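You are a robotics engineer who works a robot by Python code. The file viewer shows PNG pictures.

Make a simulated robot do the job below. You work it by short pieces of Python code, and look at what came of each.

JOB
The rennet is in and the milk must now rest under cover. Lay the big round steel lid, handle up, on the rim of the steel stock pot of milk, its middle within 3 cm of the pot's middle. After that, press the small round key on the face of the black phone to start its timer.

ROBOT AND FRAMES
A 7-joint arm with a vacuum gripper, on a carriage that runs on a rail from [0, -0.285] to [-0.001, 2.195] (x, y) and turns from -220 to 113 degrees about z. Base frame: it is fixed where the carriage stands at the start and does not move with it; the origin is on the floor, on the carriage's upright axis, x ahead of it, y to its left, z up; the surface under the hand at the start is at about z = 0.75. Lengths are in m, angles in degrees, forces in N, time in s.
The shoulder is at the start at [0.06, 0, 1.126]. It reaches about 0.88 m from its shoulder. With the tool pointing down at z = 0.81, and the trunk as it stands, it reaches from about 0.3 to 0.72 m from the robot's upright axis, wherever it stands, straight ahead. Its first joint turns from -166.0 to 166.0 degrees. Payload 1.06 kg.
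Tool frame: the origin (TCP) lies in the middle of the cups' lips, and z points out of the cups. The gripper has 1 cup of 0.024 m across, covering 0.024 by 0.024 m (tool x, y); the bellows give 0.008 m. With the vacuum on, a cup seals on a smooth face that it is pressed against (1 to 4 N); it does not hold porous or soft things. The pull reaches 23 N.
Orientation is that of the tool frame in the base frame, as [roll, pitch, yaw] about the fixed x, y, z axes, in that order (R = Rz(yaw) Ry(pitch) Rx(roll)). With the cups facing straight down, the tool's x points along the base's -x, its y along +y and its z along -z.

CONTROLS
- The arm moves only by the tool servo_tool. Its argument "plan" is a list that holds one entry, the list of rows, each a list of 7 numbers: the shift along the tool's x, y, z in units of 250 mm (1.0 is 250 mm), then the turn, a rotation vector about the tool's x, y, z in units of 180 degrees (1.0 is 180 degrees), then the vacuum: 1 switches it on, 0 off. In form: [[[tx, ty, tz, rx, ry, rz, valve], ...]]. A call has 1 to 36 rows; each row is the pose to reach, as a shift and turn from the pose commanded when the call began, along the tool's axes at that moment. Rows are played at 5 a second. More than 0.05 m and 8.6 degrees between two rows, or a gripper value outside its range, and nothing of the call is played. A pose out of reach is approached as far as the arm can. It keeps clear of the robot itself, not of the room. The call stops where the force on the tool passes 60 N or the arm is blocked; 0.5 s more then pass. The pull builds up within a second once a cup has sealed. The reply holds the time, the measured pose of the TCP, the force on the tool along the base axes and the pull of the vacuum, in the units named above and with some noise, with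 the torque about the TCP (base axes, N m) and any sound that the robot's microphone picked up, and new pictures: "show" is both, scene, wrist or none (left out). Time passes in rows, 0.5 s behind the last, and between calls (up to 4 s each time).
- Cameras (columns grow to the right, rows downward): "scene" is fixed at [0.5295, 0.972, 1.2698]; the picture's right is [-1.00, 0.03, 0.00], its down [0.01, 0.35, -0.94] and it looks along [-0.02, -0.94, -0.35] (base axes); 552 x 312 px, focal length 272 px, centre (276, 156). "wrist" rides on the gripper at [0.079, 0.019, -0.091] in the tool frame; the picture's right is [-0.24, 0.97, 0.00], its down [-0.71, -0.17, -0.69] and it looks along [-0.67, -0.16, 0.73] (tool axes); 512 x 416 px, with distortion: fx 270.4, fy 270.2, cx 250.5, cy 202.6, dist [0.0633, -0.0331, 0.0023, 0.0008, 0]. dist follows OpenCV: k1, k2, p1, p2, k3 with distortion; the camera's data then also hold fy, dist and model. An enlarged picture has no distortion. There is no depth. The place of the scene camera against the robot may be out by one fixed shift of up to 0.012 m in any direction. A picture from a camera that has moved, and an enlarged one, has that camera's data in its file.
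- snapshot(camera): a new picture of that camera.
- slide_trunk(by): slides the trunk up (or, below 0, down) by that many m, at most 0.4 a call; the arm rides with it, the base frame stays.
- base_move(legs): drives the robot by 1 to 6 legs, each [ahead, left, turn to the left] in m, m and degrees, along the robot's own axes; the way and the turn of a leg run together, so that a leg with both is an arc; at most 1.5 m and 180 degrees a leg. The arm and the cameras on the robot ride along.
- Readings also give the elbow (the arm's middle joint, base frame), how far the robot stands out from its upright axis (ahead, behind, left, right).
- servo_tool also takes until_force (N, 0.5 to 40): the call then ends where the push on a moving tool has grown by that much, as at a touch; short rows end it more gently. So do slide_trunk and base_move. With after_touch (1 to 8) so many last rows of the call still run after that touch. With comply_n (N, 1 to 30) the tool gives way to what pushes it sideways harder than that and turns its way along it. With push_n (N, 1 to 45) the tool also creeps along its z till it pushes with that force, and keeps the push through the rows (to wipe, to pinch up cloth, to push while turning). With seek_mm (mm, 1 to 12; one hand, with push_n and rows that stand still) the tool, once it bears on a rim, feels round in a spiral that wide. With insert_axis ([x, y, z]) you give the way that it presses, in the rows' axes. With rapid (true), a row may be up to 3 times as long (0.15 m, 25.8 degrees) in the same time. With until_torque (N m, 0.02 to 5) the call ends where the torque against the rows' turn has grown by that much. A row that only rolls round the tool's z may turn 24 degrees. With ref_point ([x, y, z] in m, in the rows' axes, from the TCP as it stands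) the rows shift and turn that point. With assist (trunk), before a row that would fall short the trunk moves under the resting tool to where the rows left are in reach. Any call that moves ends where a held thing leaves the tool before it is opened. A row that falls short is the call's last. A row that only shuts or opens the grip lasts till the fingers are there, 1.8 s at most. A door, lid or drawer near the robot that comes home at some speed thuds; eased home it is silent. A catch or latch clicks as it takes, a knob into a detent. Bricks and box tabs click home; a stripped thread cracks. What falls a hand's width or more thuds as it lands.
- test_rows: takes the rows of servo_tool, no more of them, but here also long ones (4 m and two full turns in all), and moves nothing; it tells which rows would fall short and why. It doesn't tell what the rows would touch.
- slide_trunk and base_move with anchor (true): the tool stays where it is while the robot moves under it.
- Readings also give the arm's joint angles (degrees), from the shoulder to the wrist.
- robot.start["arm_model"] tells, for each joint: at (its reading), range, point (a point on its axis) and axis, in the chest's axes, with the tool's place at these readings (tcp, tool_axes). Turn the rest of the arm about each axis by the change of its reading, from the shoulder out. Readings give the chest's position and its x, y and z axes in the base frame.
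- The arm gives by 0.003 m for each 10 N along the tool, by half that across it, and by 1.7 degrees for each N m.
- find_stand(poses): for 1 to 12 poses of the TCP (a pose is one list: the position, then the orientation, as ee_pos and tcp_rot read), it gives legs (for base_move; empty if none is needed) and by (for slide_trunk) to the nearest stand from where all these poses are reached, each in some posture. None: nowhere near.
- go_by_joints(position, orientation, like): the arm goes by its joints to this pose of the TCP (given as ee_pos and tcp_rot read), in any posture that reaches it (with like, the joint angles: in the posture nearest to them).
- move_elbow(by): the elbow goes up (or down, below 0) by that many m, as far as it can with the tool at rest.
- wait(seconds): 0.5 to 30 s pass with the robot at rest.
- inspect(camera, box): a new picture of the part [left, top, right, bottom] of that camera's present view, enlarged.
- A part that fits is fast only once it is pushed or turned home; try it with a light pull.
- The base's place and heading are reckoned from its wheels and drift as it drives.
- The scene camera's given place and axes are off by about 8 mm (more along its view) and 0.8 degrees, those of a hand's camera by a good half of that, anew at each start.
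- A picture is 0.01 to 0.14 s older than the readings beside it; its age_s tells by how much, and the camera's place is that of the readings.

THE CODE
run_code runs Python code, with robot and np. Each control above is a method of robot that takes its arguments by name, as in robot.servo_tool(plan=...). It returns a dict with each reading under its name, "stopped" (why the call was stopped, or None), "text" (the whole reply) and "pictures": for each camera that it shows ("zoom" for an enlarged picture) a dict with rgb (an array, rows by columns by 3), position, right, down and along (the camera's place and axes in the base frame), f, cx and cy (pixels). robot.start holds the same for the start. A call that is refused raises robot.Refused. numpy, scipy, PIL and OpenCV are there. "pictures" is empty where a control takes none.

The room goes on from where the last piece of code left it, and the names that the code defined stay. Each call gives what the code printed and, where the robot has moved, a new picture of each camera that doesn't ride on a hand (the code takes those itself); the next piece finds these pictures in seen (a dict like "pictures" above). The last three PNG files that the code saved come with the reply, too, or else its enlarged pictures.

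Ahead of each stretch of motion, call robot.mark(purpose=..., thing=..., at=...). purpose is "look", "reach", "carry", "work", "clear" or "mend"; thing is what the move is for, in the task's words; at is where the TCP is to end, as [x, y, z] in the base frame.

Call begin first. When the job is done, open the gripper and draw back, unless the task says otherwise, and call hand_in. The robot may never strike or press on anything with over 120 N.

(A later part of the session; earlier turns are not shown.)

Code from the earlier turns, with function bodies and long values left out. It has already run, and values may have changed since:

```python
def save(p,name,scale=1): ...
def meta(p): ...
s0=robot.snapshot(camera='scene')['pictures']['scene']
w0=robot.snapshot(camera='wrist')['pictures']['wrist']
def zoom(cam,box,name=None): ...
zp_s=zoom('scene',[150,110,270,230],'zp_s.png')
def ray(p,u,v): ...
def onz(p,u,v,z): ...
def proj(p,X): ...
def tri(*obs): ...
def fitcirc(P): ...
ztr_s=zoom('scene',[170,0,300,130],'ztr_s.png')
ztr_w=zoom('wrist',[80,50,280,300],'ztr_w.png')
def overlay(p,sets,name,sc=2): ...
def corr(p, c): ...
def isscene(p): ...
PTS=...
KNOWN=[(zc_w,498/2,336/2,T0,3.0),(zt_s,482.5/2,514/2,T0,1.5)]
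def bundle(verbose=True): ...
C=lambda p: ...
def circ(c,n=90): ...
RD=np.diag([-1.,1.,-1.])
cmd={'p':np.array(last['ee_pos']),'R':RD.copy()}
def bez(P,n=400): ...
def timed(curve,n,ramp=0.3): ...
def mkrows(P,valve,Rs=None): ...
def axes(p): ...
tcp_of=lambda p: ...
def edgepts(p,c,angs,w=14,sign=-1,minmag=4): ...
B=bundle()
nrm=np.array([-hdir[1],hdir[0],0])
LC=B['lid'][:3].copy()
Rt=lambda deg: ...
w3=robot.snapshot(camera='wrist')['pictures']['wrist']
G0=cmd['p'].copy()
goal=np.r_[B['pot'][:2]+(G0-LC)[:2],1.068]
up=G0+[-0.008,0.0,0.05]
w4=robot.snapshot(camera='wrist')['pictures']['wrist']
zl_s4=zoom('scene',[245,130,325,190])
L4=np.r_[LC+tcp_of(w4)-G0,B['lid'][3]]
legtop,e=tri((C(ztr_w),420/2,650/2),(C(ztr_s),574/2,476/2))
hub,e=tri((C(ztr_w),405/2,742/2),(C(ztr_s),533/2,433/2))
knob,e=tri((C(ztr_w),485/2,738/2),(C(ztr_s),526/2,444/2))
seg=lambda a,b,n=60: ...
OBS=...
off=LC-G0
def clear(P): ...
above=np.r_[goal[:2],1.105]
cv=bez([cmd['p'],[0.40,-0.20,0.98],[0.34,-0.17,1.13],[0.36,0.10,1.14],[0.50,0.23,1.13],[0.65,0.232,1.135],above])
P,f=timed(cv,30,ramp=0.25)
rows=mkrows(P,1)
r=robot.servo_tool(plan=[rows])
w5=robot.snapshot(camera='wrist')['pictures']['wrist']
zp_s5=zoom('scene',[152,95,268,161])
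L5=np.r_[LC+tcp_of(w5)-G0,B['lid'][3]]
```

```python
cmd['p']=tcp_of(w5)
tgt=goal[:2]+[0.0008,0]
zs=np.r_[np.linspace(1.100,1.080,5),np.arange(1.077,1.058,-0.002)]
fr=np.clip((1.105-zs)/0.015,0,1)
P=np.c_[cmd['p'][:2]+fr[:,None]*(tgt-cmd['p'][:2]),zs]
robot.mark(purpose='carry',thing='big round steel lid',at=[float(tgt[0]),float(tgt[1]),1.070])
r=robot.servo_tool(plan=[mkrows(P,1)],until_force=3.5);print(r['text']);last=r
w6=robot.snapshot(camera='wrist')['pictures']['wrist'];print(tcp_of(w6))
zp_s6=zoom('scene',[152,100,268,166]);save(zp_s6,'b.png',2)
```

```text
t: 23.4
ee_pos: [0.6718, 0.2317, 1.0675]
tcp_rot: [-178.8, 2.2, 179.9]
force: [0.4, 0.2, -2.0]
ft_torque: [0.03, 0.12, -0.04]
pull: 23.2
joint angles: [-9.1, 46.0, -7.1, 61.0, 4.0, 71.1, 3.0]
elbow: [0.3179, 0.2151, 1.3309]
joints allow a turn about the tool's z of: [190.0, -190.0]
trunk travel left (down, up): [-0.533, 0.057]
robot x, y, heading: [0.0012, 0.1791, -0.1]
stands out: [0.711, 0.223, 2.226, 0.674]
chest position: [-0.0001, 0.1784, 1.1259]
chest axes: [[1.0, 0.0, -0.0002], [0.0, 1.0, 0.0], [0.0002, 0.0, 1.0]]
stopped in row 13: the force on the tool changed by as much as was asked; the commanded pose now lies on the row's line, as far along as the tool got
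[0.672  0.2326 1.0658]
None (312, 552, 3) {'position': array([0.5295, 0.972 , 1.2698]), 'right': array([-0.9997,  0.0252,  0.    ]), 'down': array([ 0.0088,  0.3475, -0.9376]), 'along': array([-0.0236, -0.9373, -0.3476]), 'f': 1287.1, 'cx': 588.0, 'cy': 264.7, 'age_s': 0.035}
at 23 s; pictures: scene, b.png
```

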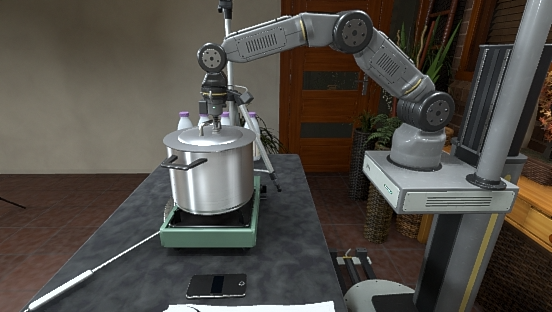

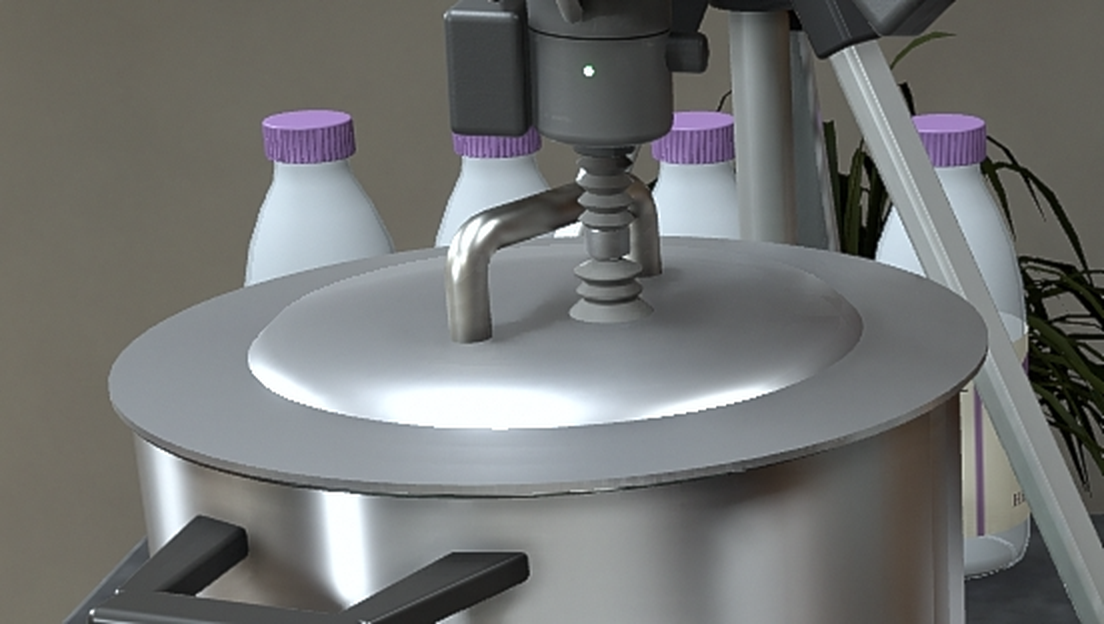

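```python
cmd['p']=tcp_of(w6);p0=cmd['p'].copy()
up=p0+nrm*0.012+[0,0,0.05]
robot.mark(purpose='clear',thing='big round steel lid',at=[float(v) for v in up])
P,f=timed(bez([p0,p0+[0,0,0.025],up]),6,ramp=0.45)
P=np.r_[[p0]*3,P]
r=robot.servo_tool(plan=[mkrows(P,0)]);print(r['text']);last=r
w7=robot.snapshot(camera='wrist')['pictures']['wrist'];print(tcp_of(w7))
zp_s7=zoom('scene',[152,100,268,166]);save(zp_s7,'b.png',2)
L7=np.r_[B['pot'][:2],1.053,B['lid'][3]]
overlay(C(w7),[circ(L7)],'w7.png')
print('pot handle',onz(C(zp_s),218,152,1.02),onz(C(zp_s),152,143,1.02),onz(C(w0),905/2,387/2,1.02),onz(C(w0),868/2,440/2,1.02))
print('stove corner',tri((C(s0),765/3,690/3),(C(w0),782/2,145/2)))
```

```text
t: 25.9
ee_pos: [0.6632, 0.2368, 1.1155]
tcp_rot: [-178.8, 2.2, 179.9]
force: [0.2, -0.4, 0.0]
ft_torque: [0.03, 0.04, 0.0]
pull: 0.2
joint angles: [-9.7, 42.2, -7.2, 59.4, 3.6, 76.5, 3.7]
elbow: [0.3051, 0.2171, 1.3481]
joints allow a turn about the tool's z of: [180.0, -190.0]
trunk travel left (down, up): [-0.533, 0.057]
robot x, y, heading: [0.0012, 0.1791, -0.1]
stands out: [0.701, 0.223, 2.226, 0.674]
chest position: [-0.0003, 0.1784, 1.1259]
chest axes: [[1.0, 0.0, 0.0], [0.0, 1.0, 0.0], [0.0, 0.0, 1.0]]
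[0.6622 0.2378 1.1169]
None (312, 552, 3) {'position': array([0.5295, 0.972 , 1.2698]), 'right': array([-0.9997,  0.0252,  0.    ]), 'down': array([ 0.0088,  0.3475, -0.9376]), 'along': array([-0.0236, -0.9373, -0.3476]), 'f': 1287.1, 'cx': 588.0, 'cy': 264.7, 'age_s': 0.022}
pot handle [0.7152 0.3808 1.02  ] [0.7815 0.3602 1.02  ] [0.7181 0.4048 1.02  ] [0.7829 0.3881 1.02  ]
stove corner (array([0.5618, 0.357 , 0.8291]), [0.0016479982126266811, 0.00164799821262672])
at 26 s; pictures: scene, b.png, w7.png
```

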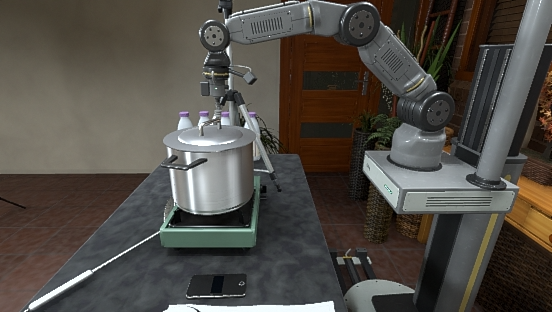

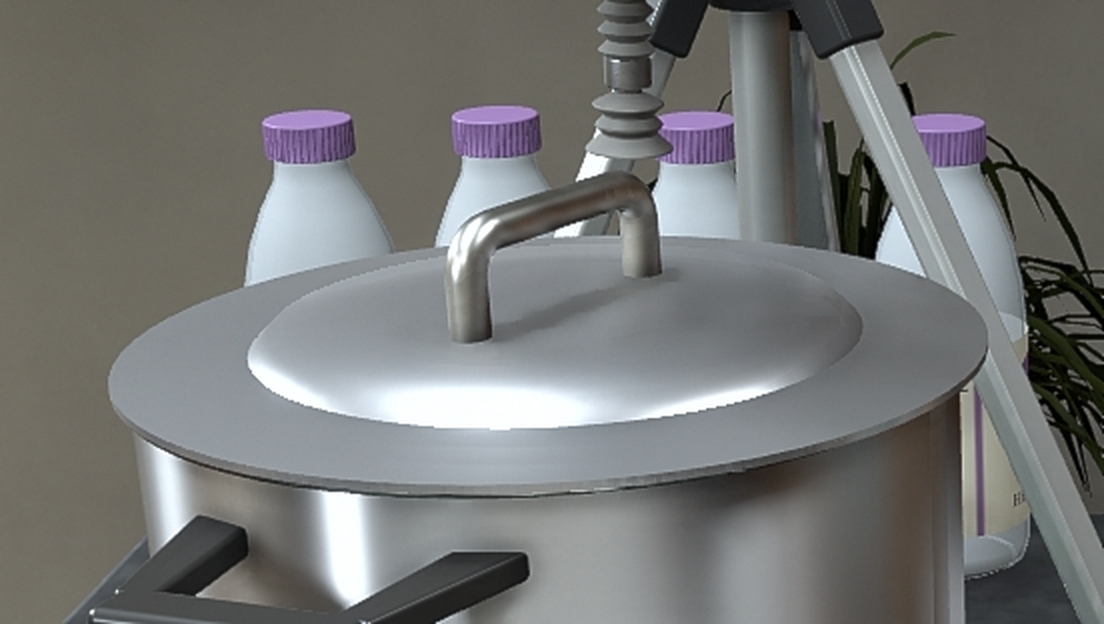

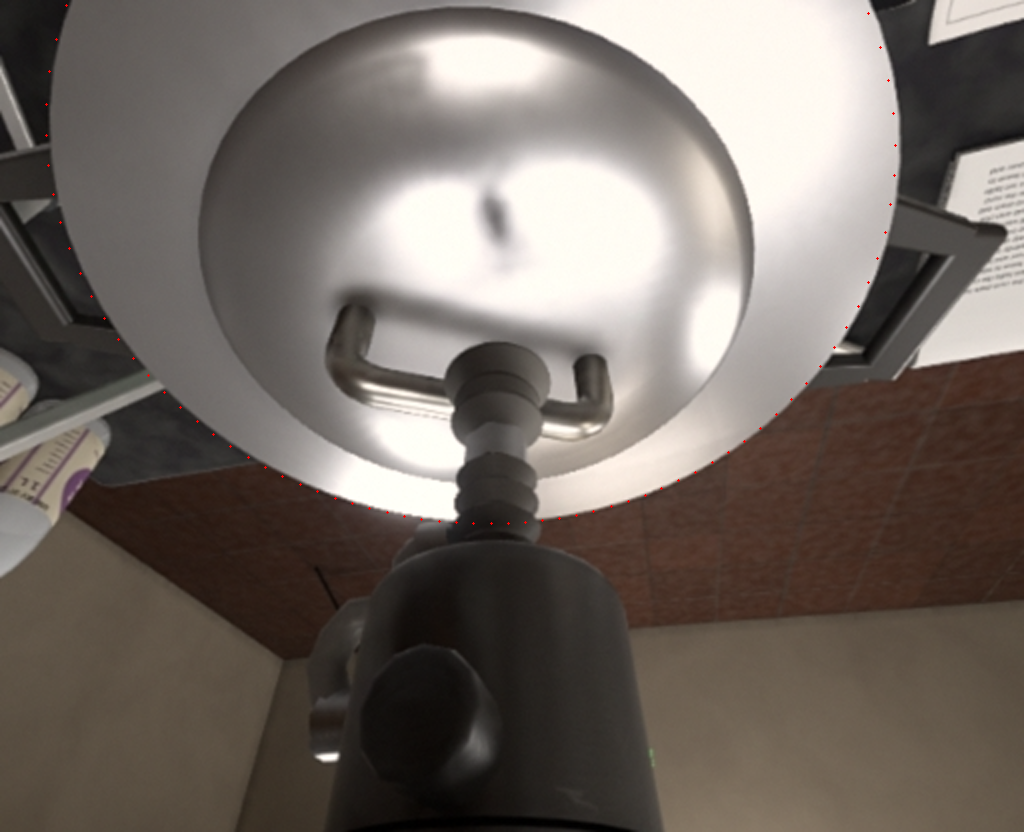

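```python
cmd['p']=tcp_of(w7)
K=B['key'];pre=np.array([K[0]+0.003,K[1],0.79])
P,f=timed(bez([cmd['p'],[0.60,0.39,1.145],[0.58,0.475,1.09],[pre[0],pre[1],0.95],pre]),17)
print(np.c_[P,np.linalg.norm(P[:,:2]-B['pot'][:2],axis=1)],np.linalg.norm(np.diff(P,axis=0),axis=1).max())
print('thing on the towel',onz(C(w0),495,90,0.76),onz(C(w0),495,90,0.82))
rows=mkrows(P,0,[Rt(2.5*(1-min(1,a*1.5))) for a in f])
t=robot.test_rows(plan=[rows])['text'];print(t)
if t.startswith('every'):
    robot.mark(purpose='reach',thing='small round key on the black phone',at=[float(v) for v in pre])
    r=robot.servo_tool(plan=[rows]);print(r['text']);last=r;cmd['R']=RD.copy()
    w8=robot.snapshot(camera='wrist')['pictures']['wrist'];print(tcp_of(w8));save(w8,'w8.png',2)
    zk_w8=zoom('wrist',[195,100,305,200]);overlay(C(zk_w8),[np.array([B[k] for k in ['key','s1','s2','s3','s4']])],'a.png')
    zk_s8=zoom('scene',[180,252,270,304]);overlay(C(zk_s8),[B['key'],tcp_of(w8)],'b.png')
```

```text
[[0.6612 0.2403 1.1173 0.034 ]
 [0.6567 0.2515 1.1192 0.0443]
 [0.6481 0.2731 1.1218 0.0659]
 [0.6362 0.3041 1.1232 0.0979]
 [0.6229 0.3407 1.1199 0.1361]
 [0.6106 0.3773 1.1086 0.1742]
 [0.6007 0.4099 1.0872 0.2078]
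 [0.5942 0.4347 1.0563 0.2331]
 [0.5908 0.451  1.0197 0.2494]
 [0.5895 0.4608 0.9805 0.2589]
 [0.5894 0.4662 0.9406 0.2639]
 [0.5898 0.4688 0.9003 0.2661]
 [0.5904 0.4698 0.8612 0.2668]
 [0.5908 0.4699 0.8281 0.2668]
 [0.5909 0.4699 0.8047 0.2668]
 [0.591  0.4699 0.7927 0.2667]
 [0.591  0.4699 0.79   0.2667]] 0.0403525235901
thing on the towel [0.6866 0.6093 0.76  ] [0.6522 0.564  0.82  ]
every row is in reach
t: 29.5
ee_pos: [0.5897, 0.4695, 0.7898]
tcp_rot: [179.9, -0.1, -179.9]
force: [-0.6, 0.1, -0.1]
ft_torque: [0.06, 0.02, -0.03]
pull: 0.0
joint angles: [-29.9, 71.1, -2.4, 62.1, 3.3, 46.9, 26.9]
elbow: [0.3424, 0.3408, 1.1994]
joints allow a turn about the tool's z of: [170.0, -230.0]
trunk travel left (down, up): [-0.533, 0.057]
robot x, y, heading: [0.0012, 0.1791, -0.1]
stands out: [0.647, 0.223, 2.226, 0.674]
chest position: [-0.0002, 0.1784, 1.1259]
chest axes: [[1.0, 0.0, -0.0001], [0.0, 1.0, 0.0], [0.0001, 0.0, 1.0]]
[0.5895 0.4699 0.789 ]
None (416, 512, 3) {'position': array([0.5112, 0.4879, 0.8808]), 'right': array([ 0.2349,  0.9721, -0.0003]), 'down': array([ 0.71  , -0.1714,  0.683 ]), 'along': array([ 0.6639, -0.1608, -0.7304]), 'f': 1131.0, 'cx': 258.1, 'cy': 426.7, 'age_s': 0.034}
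None (312, 552, 3) {'position': array([0.5295, 0.972 , 1.2698]), 'right': array([-0.9997,  0.0252,  0.    ]), 'down': array([ 0.0088,  0.3475, -0.9376]), 'along': array([-0.0236, -0.9373, -0.3476]), 'f': 1633.6, 'cx': 582.0, 'cy': -576.0, 'age_s': 0.054}
at 30 s; pictures: scene, w8.png, a.png, b.png
```

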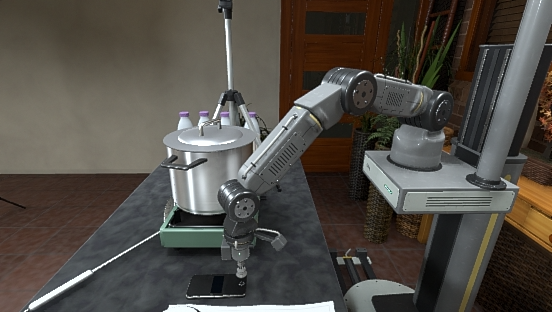

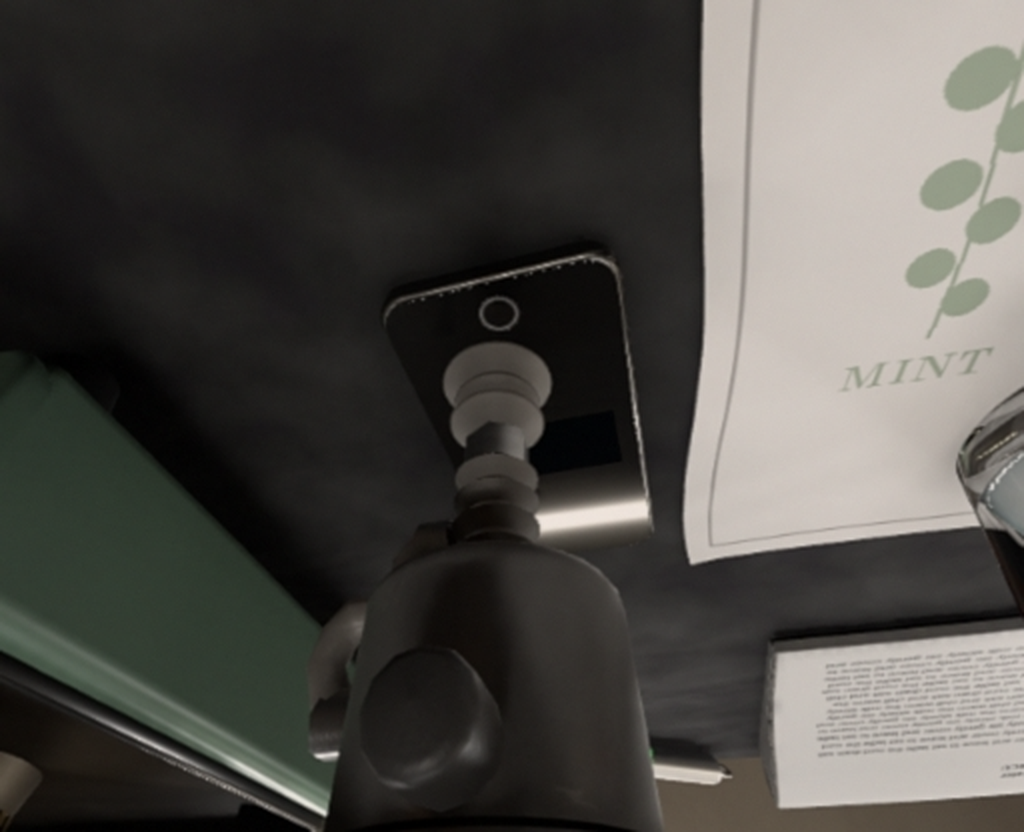

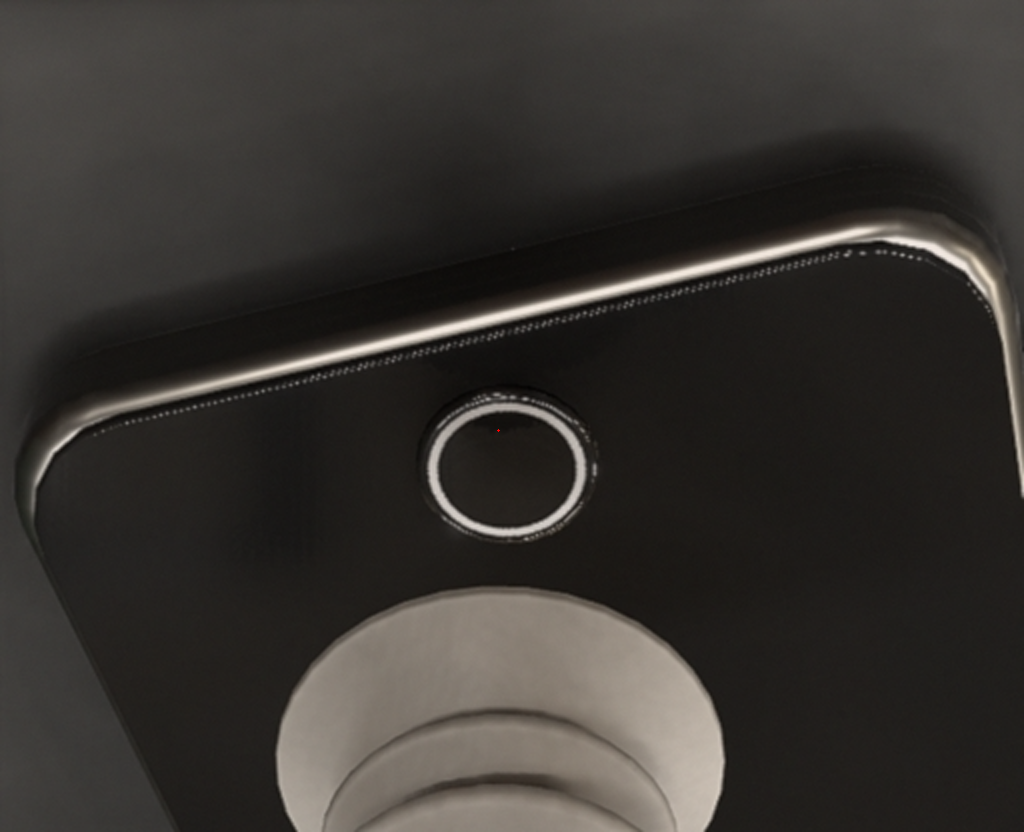

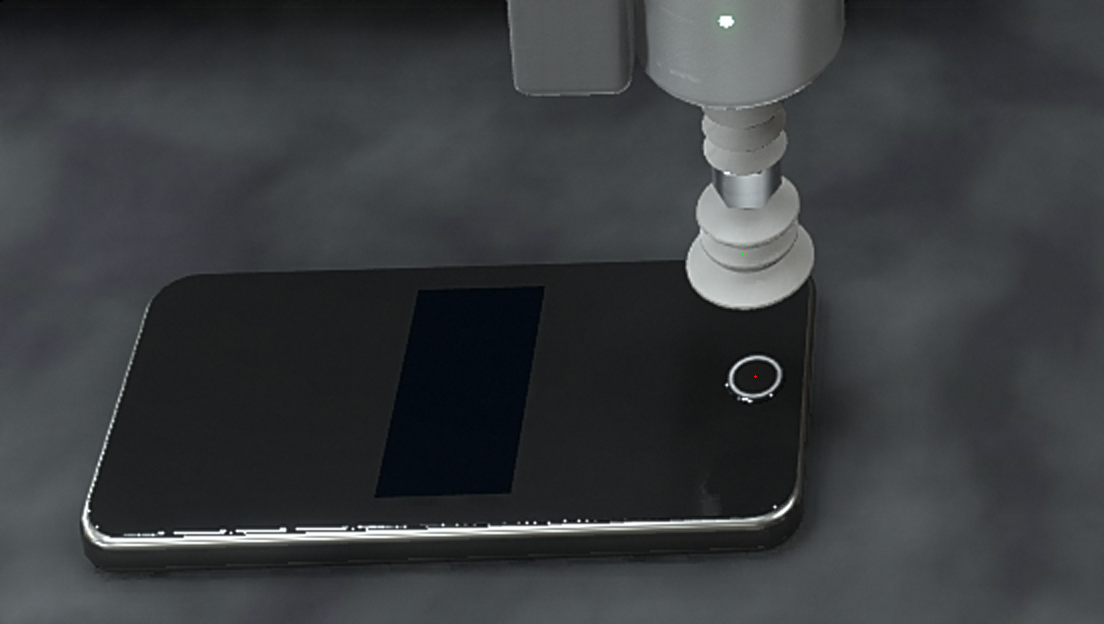

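```python
PTS['key'].append((zk_w8,506/2,469/2))
KNOWN.append((zk_s8,750/2,264/2,tcp_of(w8),1.5))
KNOWN.append((zp_s7,629/2,150/2,tcp_of(w7),1.5))
Bpot=B['pot'].copy();B=bundle(False);K=B['key'];print(K,B['pot'])
assert np.linalg.norm(K-[0.589,0.470,0.759])<0.005
cmd['p']=tcp_of(w8)
tgt=K[:2]+[0.006,0]
down=np.r_[np.linspace(cmd['p'][2]-0.004,K[2]+0.005,6),K[2]+np.arange(0.003,-0.0115,-0.002)]
zs=np.r_[down,down[-1]+np.array([0.005,0.015,0.028,0.036])]
fr=np.clip(np.arange(1,len(zs)+1)/4,0,1)
P=np.c_[cmd['p'][:2]+fr[:,None]*(tgt-cmd['p'][:2]),zs]
robot.mark(purpose='work',thing='small round key on the black phone',at=[float(tgt[0]),float(tgt[1]),float(K[2])])
r=robot.servo_tool(plan=[mkrows(P,0)],until_force=6.0,after_touch=4);print(r['text']);last=r
w9=robot.snapshot(camera='wrist')['pictures']['wrist'];print(tcp_of(w9));save(w9,'w9.png',2)
zk_s9=zoom('scene',[180,252,270,304]);save(zk_s9,'b.png',2)
```

```text
[0.5899 0.4699 0.7592] [0.6901 0.2215 1.0511 0.1216]
t: 34.2
ee_pos: [0.5962, 0.4694, 0.7838]
tcp_rot: [179.9, -0.1, -179.9]
force: [-0.1, -0.1, 0.3]
ft_torque: [-0.01, 0.01, -0.03]
pull: 0.1
joint angles: [-29.6, 72.9, -2.4, 59.3, 3.2, 47.9, 26.7]
elbow: [0.3478, 0.3409, 1.1865]
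joints allow a turn about the tool's z of: [170.0, -220.0]
trunk travel left (down, up): [-0.533, 0.057]
robot x, y, heading: [0.0012, 0.1791, -0.1]
stands out: [0.653, 0.223, 2.226, 0.674]
chest position: [-0.0003, 0.1785, 1.1259]
chest axes: [[1.0, 0.0, 0.0], [0.0, 1.0, 0.0], [0.0, 0.0, 1.0]]
heard: click
[0.5963 0.4697 0.7848]
None (312, 552, 3) {'position': array([0.5295, 0.972 , 1.2698]), 'right': array([-0.9997,  0.0252,  0.    ]), 'down': array([ 0.0088,  0.3475, -0.9376]), 'along': array([-0.0236, -0.9373, -0.3476]), 'f': 1633.6, 'cx': 582.0, 'cy': -576.0, 'age_s': 0.034}
at 34 s; pictures: scene, w9.png, b.png
```

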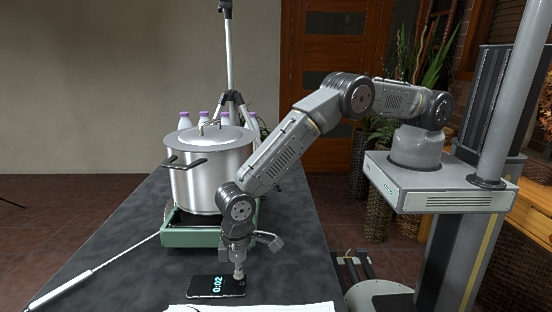

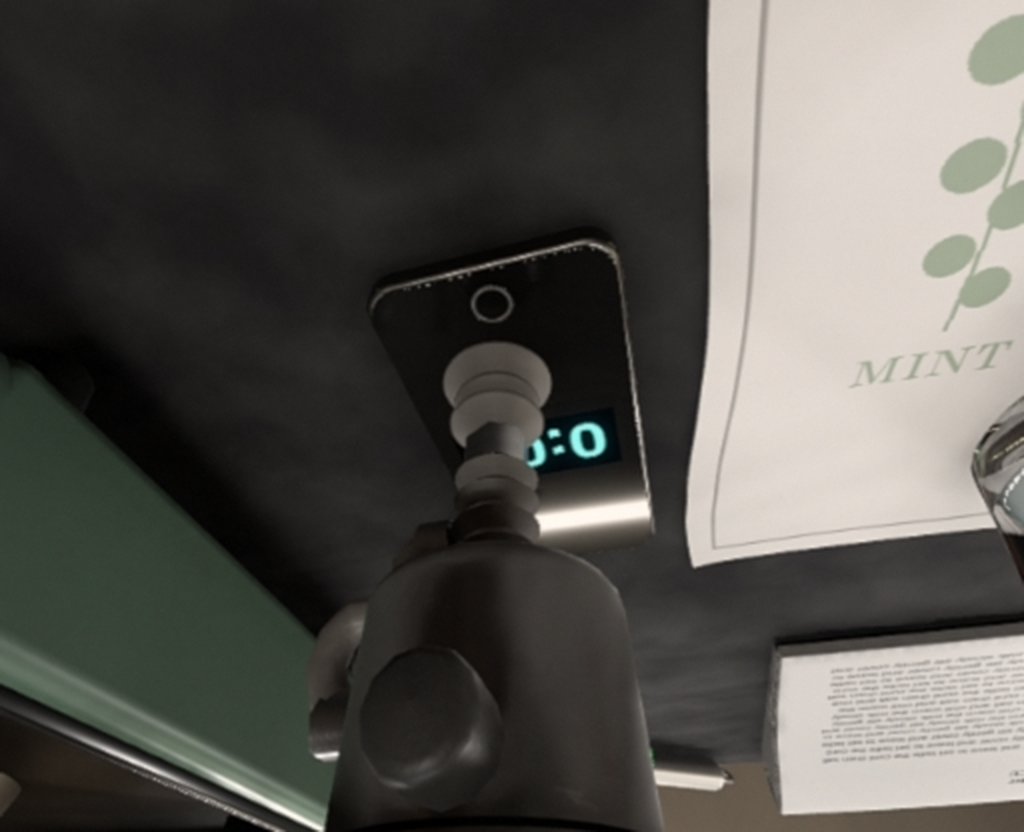

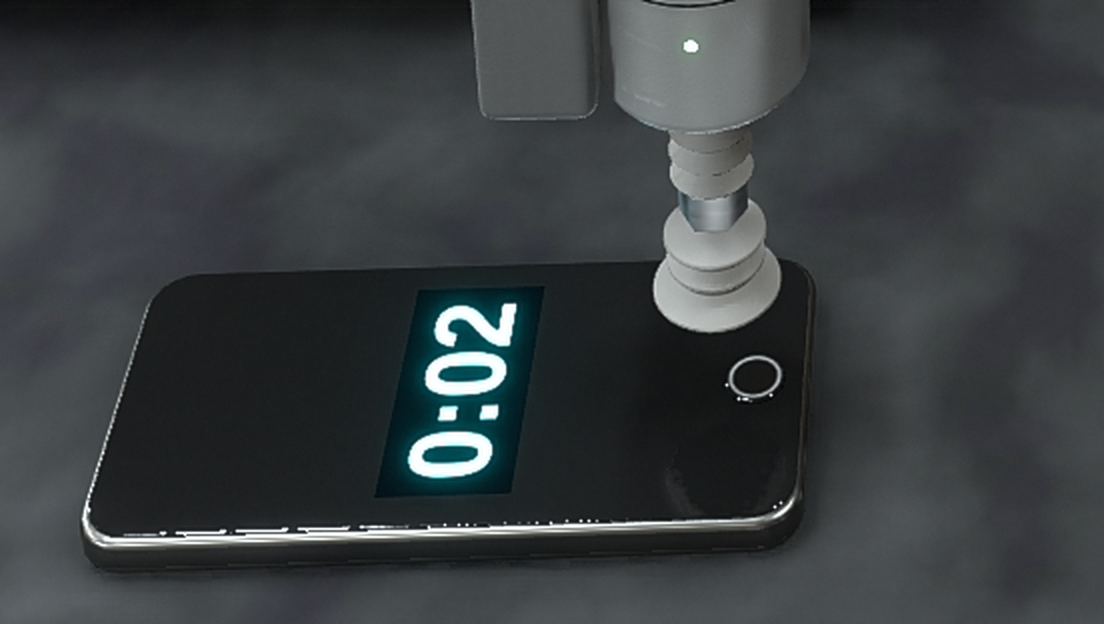

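```python
cmd['p']=tcp_of(w9);p0=cmd['p'].copy()
end=np.array([0.48,0.46,0.98])
P,f=timed(bez([p0,p0+[0,0,0.10],end]),9,ramp=0.35)
robot.mark(purpose='clear',thing='black phone',at=[float(v) for v in end])
r=robot.servo_tool(plan=[mkrows(P,0)]);print(r['text']);last=r
zk=zoom('scene',[180,252,270,304]);save(zk,'a.png',1)
zp=zoom('scene',[152,100,268,166])
e7=edgepts(w7,L7,np.arange(-120,120,8),w=8);e7=e7[(e7[:,0]<195)|(e7[:,0]>285)]
for z in [1.051,1.053,1.055]: print('lid',z,fitcirc([onz(C(w7),*q,z) for q in e7]))
print('pot',B['pot'])
sf=robot.snapshot(camera='scene')['pictures']['scene'];save(sf,'sf.png',3)
wf=robot.snapshot(camera='wrist')['pictures']['wrist'];save(wf,'wf.png',2)
```

```text
t: 36.4
ee_pos: [0.4806, 0.4587, 0.9795]
tcp_rot: [179.9, -0.1, -179.9]
force: [0.5, 0.4, 0.0]
ft_torque: [0.02, 0.04, 0.02]
pull: 0.1
joint angles: [-35.7, 34.5, -2.8, 96.5, 2.2, 49.0, 31.9]
elbow: [0.2394, 0.308, 1.3788]
joints allow a turn about the tool's z of: [180.0, -250.0]
trunk travel left (down, up): [-0.533, 0.057]
robot x, y, heading: [0.0012, 0.1791, -0.1]
stands out: [0.538, 0.223, 2.226, 0.674]
chest position: [-0.0003, 0.1785, 1.1259]
chest axes: [[1.0, 0.0, 0.0], [0.0, 1.0, 0.0], [0.0, 0.0, 1.0]]
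None (312, 552, 3) {'position': array([0.5295, 0.972 , 1.2698]), 'right': array([-0.9997,  0.0252,  0.    ]), 'down': array([ 0.0088,  0.3475, -0.9376]), 'along': array([-0.0236, -0.9373, -0.3476]), 'f': 1633.6, 'cx': 582.0, 'cy': -576.0, 'age_s': 0.054}
None (312, 552, 3) {'position': array([0.5295, 0.972 , 1.2698]), 'right': array([-0.9997,  0.0252,  0.    ]), 'down': array([ 0.0088,  0.3475, -0.9376]), 'along': array([-0.0236, -0.9373, -0.3476]), 'f': 1287.1, 'cx': 588.0, 'cy': 264.7, 'age_s': 0.054}
lid 1.051 (array([0.6912, 0.2234]), np.float64(0.1298320675379939), np.float64(0.00016244104449428772))
lid 1.053 (array([0.6898, 0.2238]), np.float64(0.12817447452220912), np.float64(0.00016036712588591182))
lid 1.055 (array([0.6883, 0.2243]), np.float64(0.12651688150642326), np.float64(0.00015829320727754395))
pot [0.6901 0.2215 1.0511 0.1216]
at 36 s; pictures: scene, a.png, sf.png, wf.png
```

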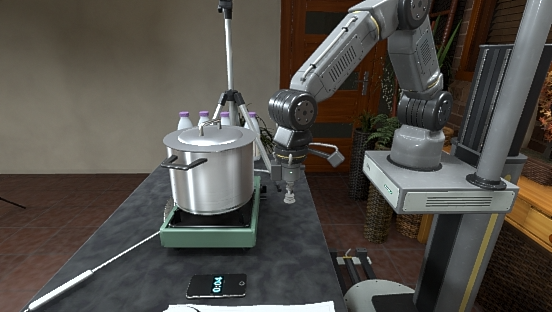

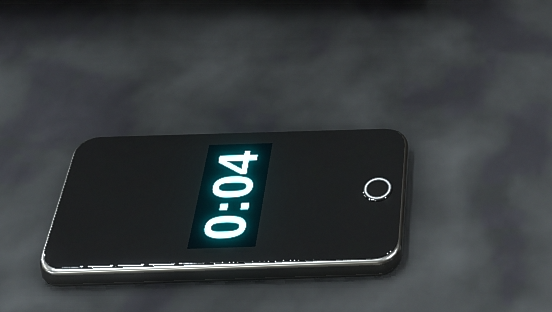

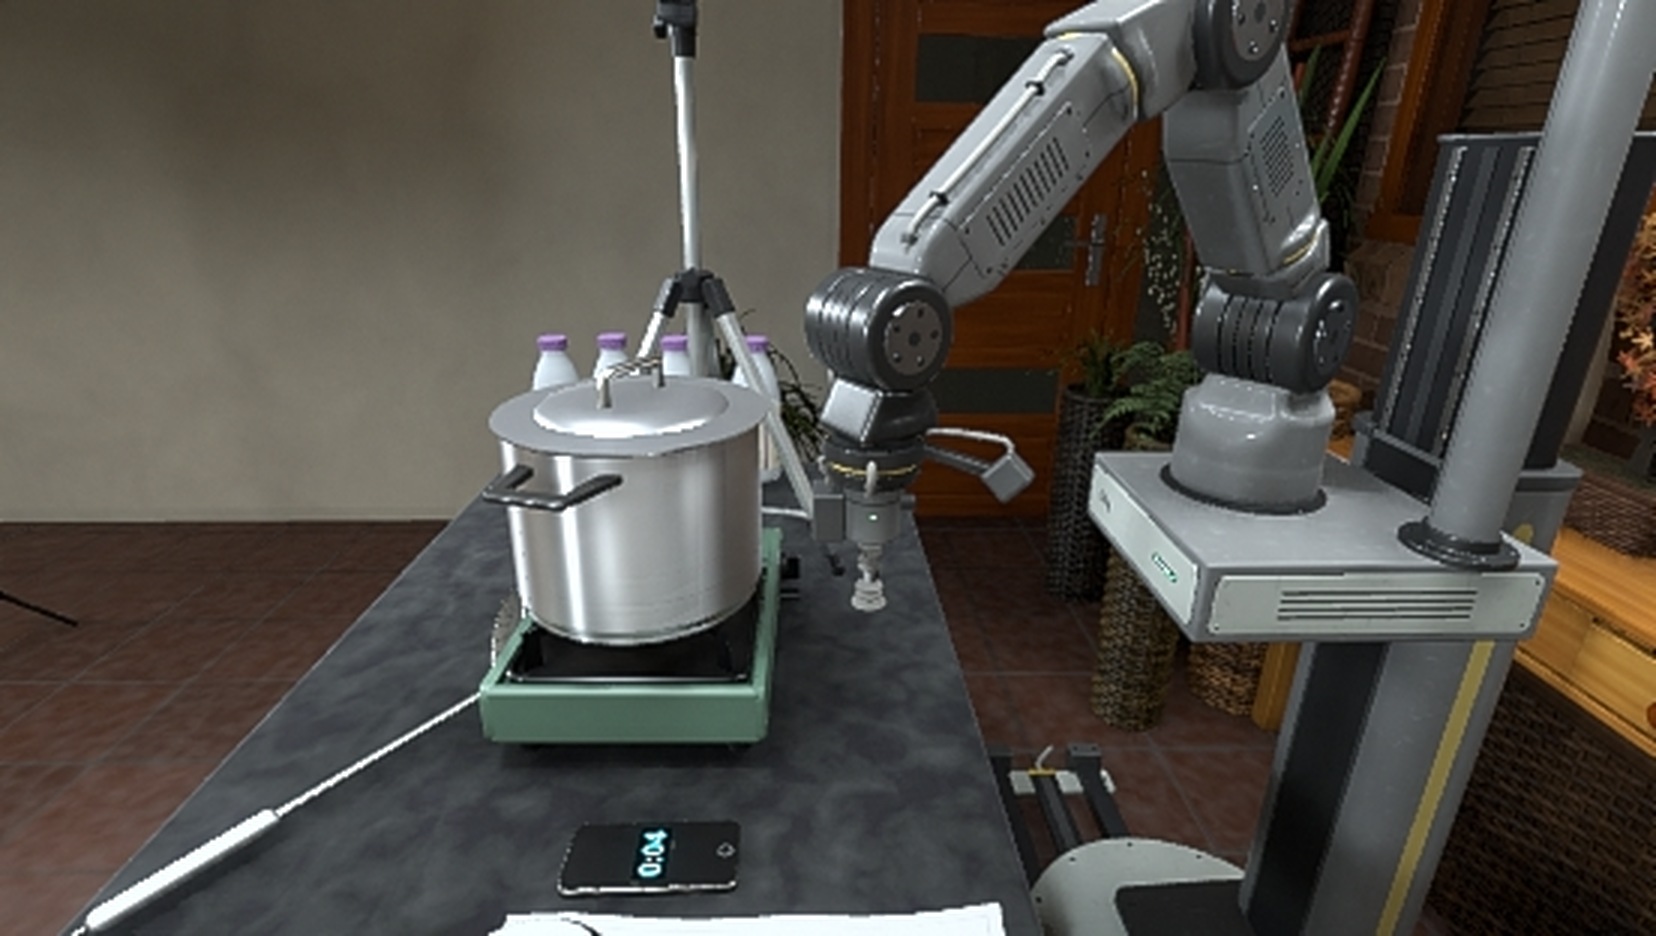

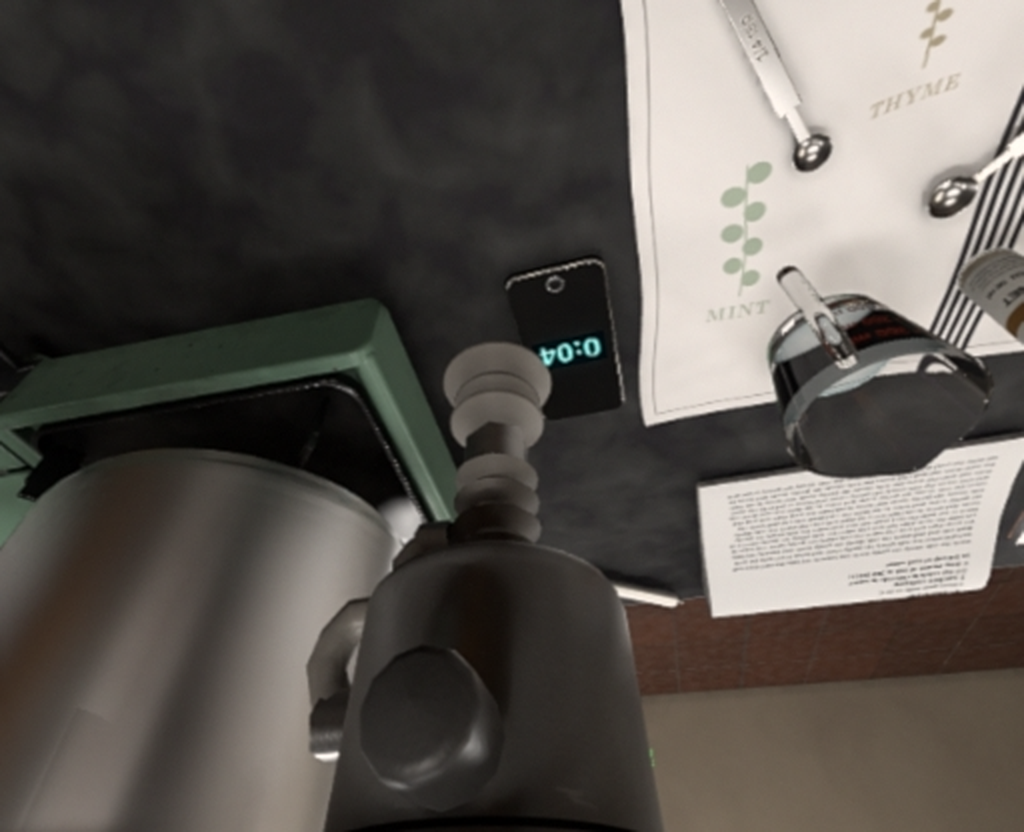

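Request:
hand_in()

```text
Handed in.
```

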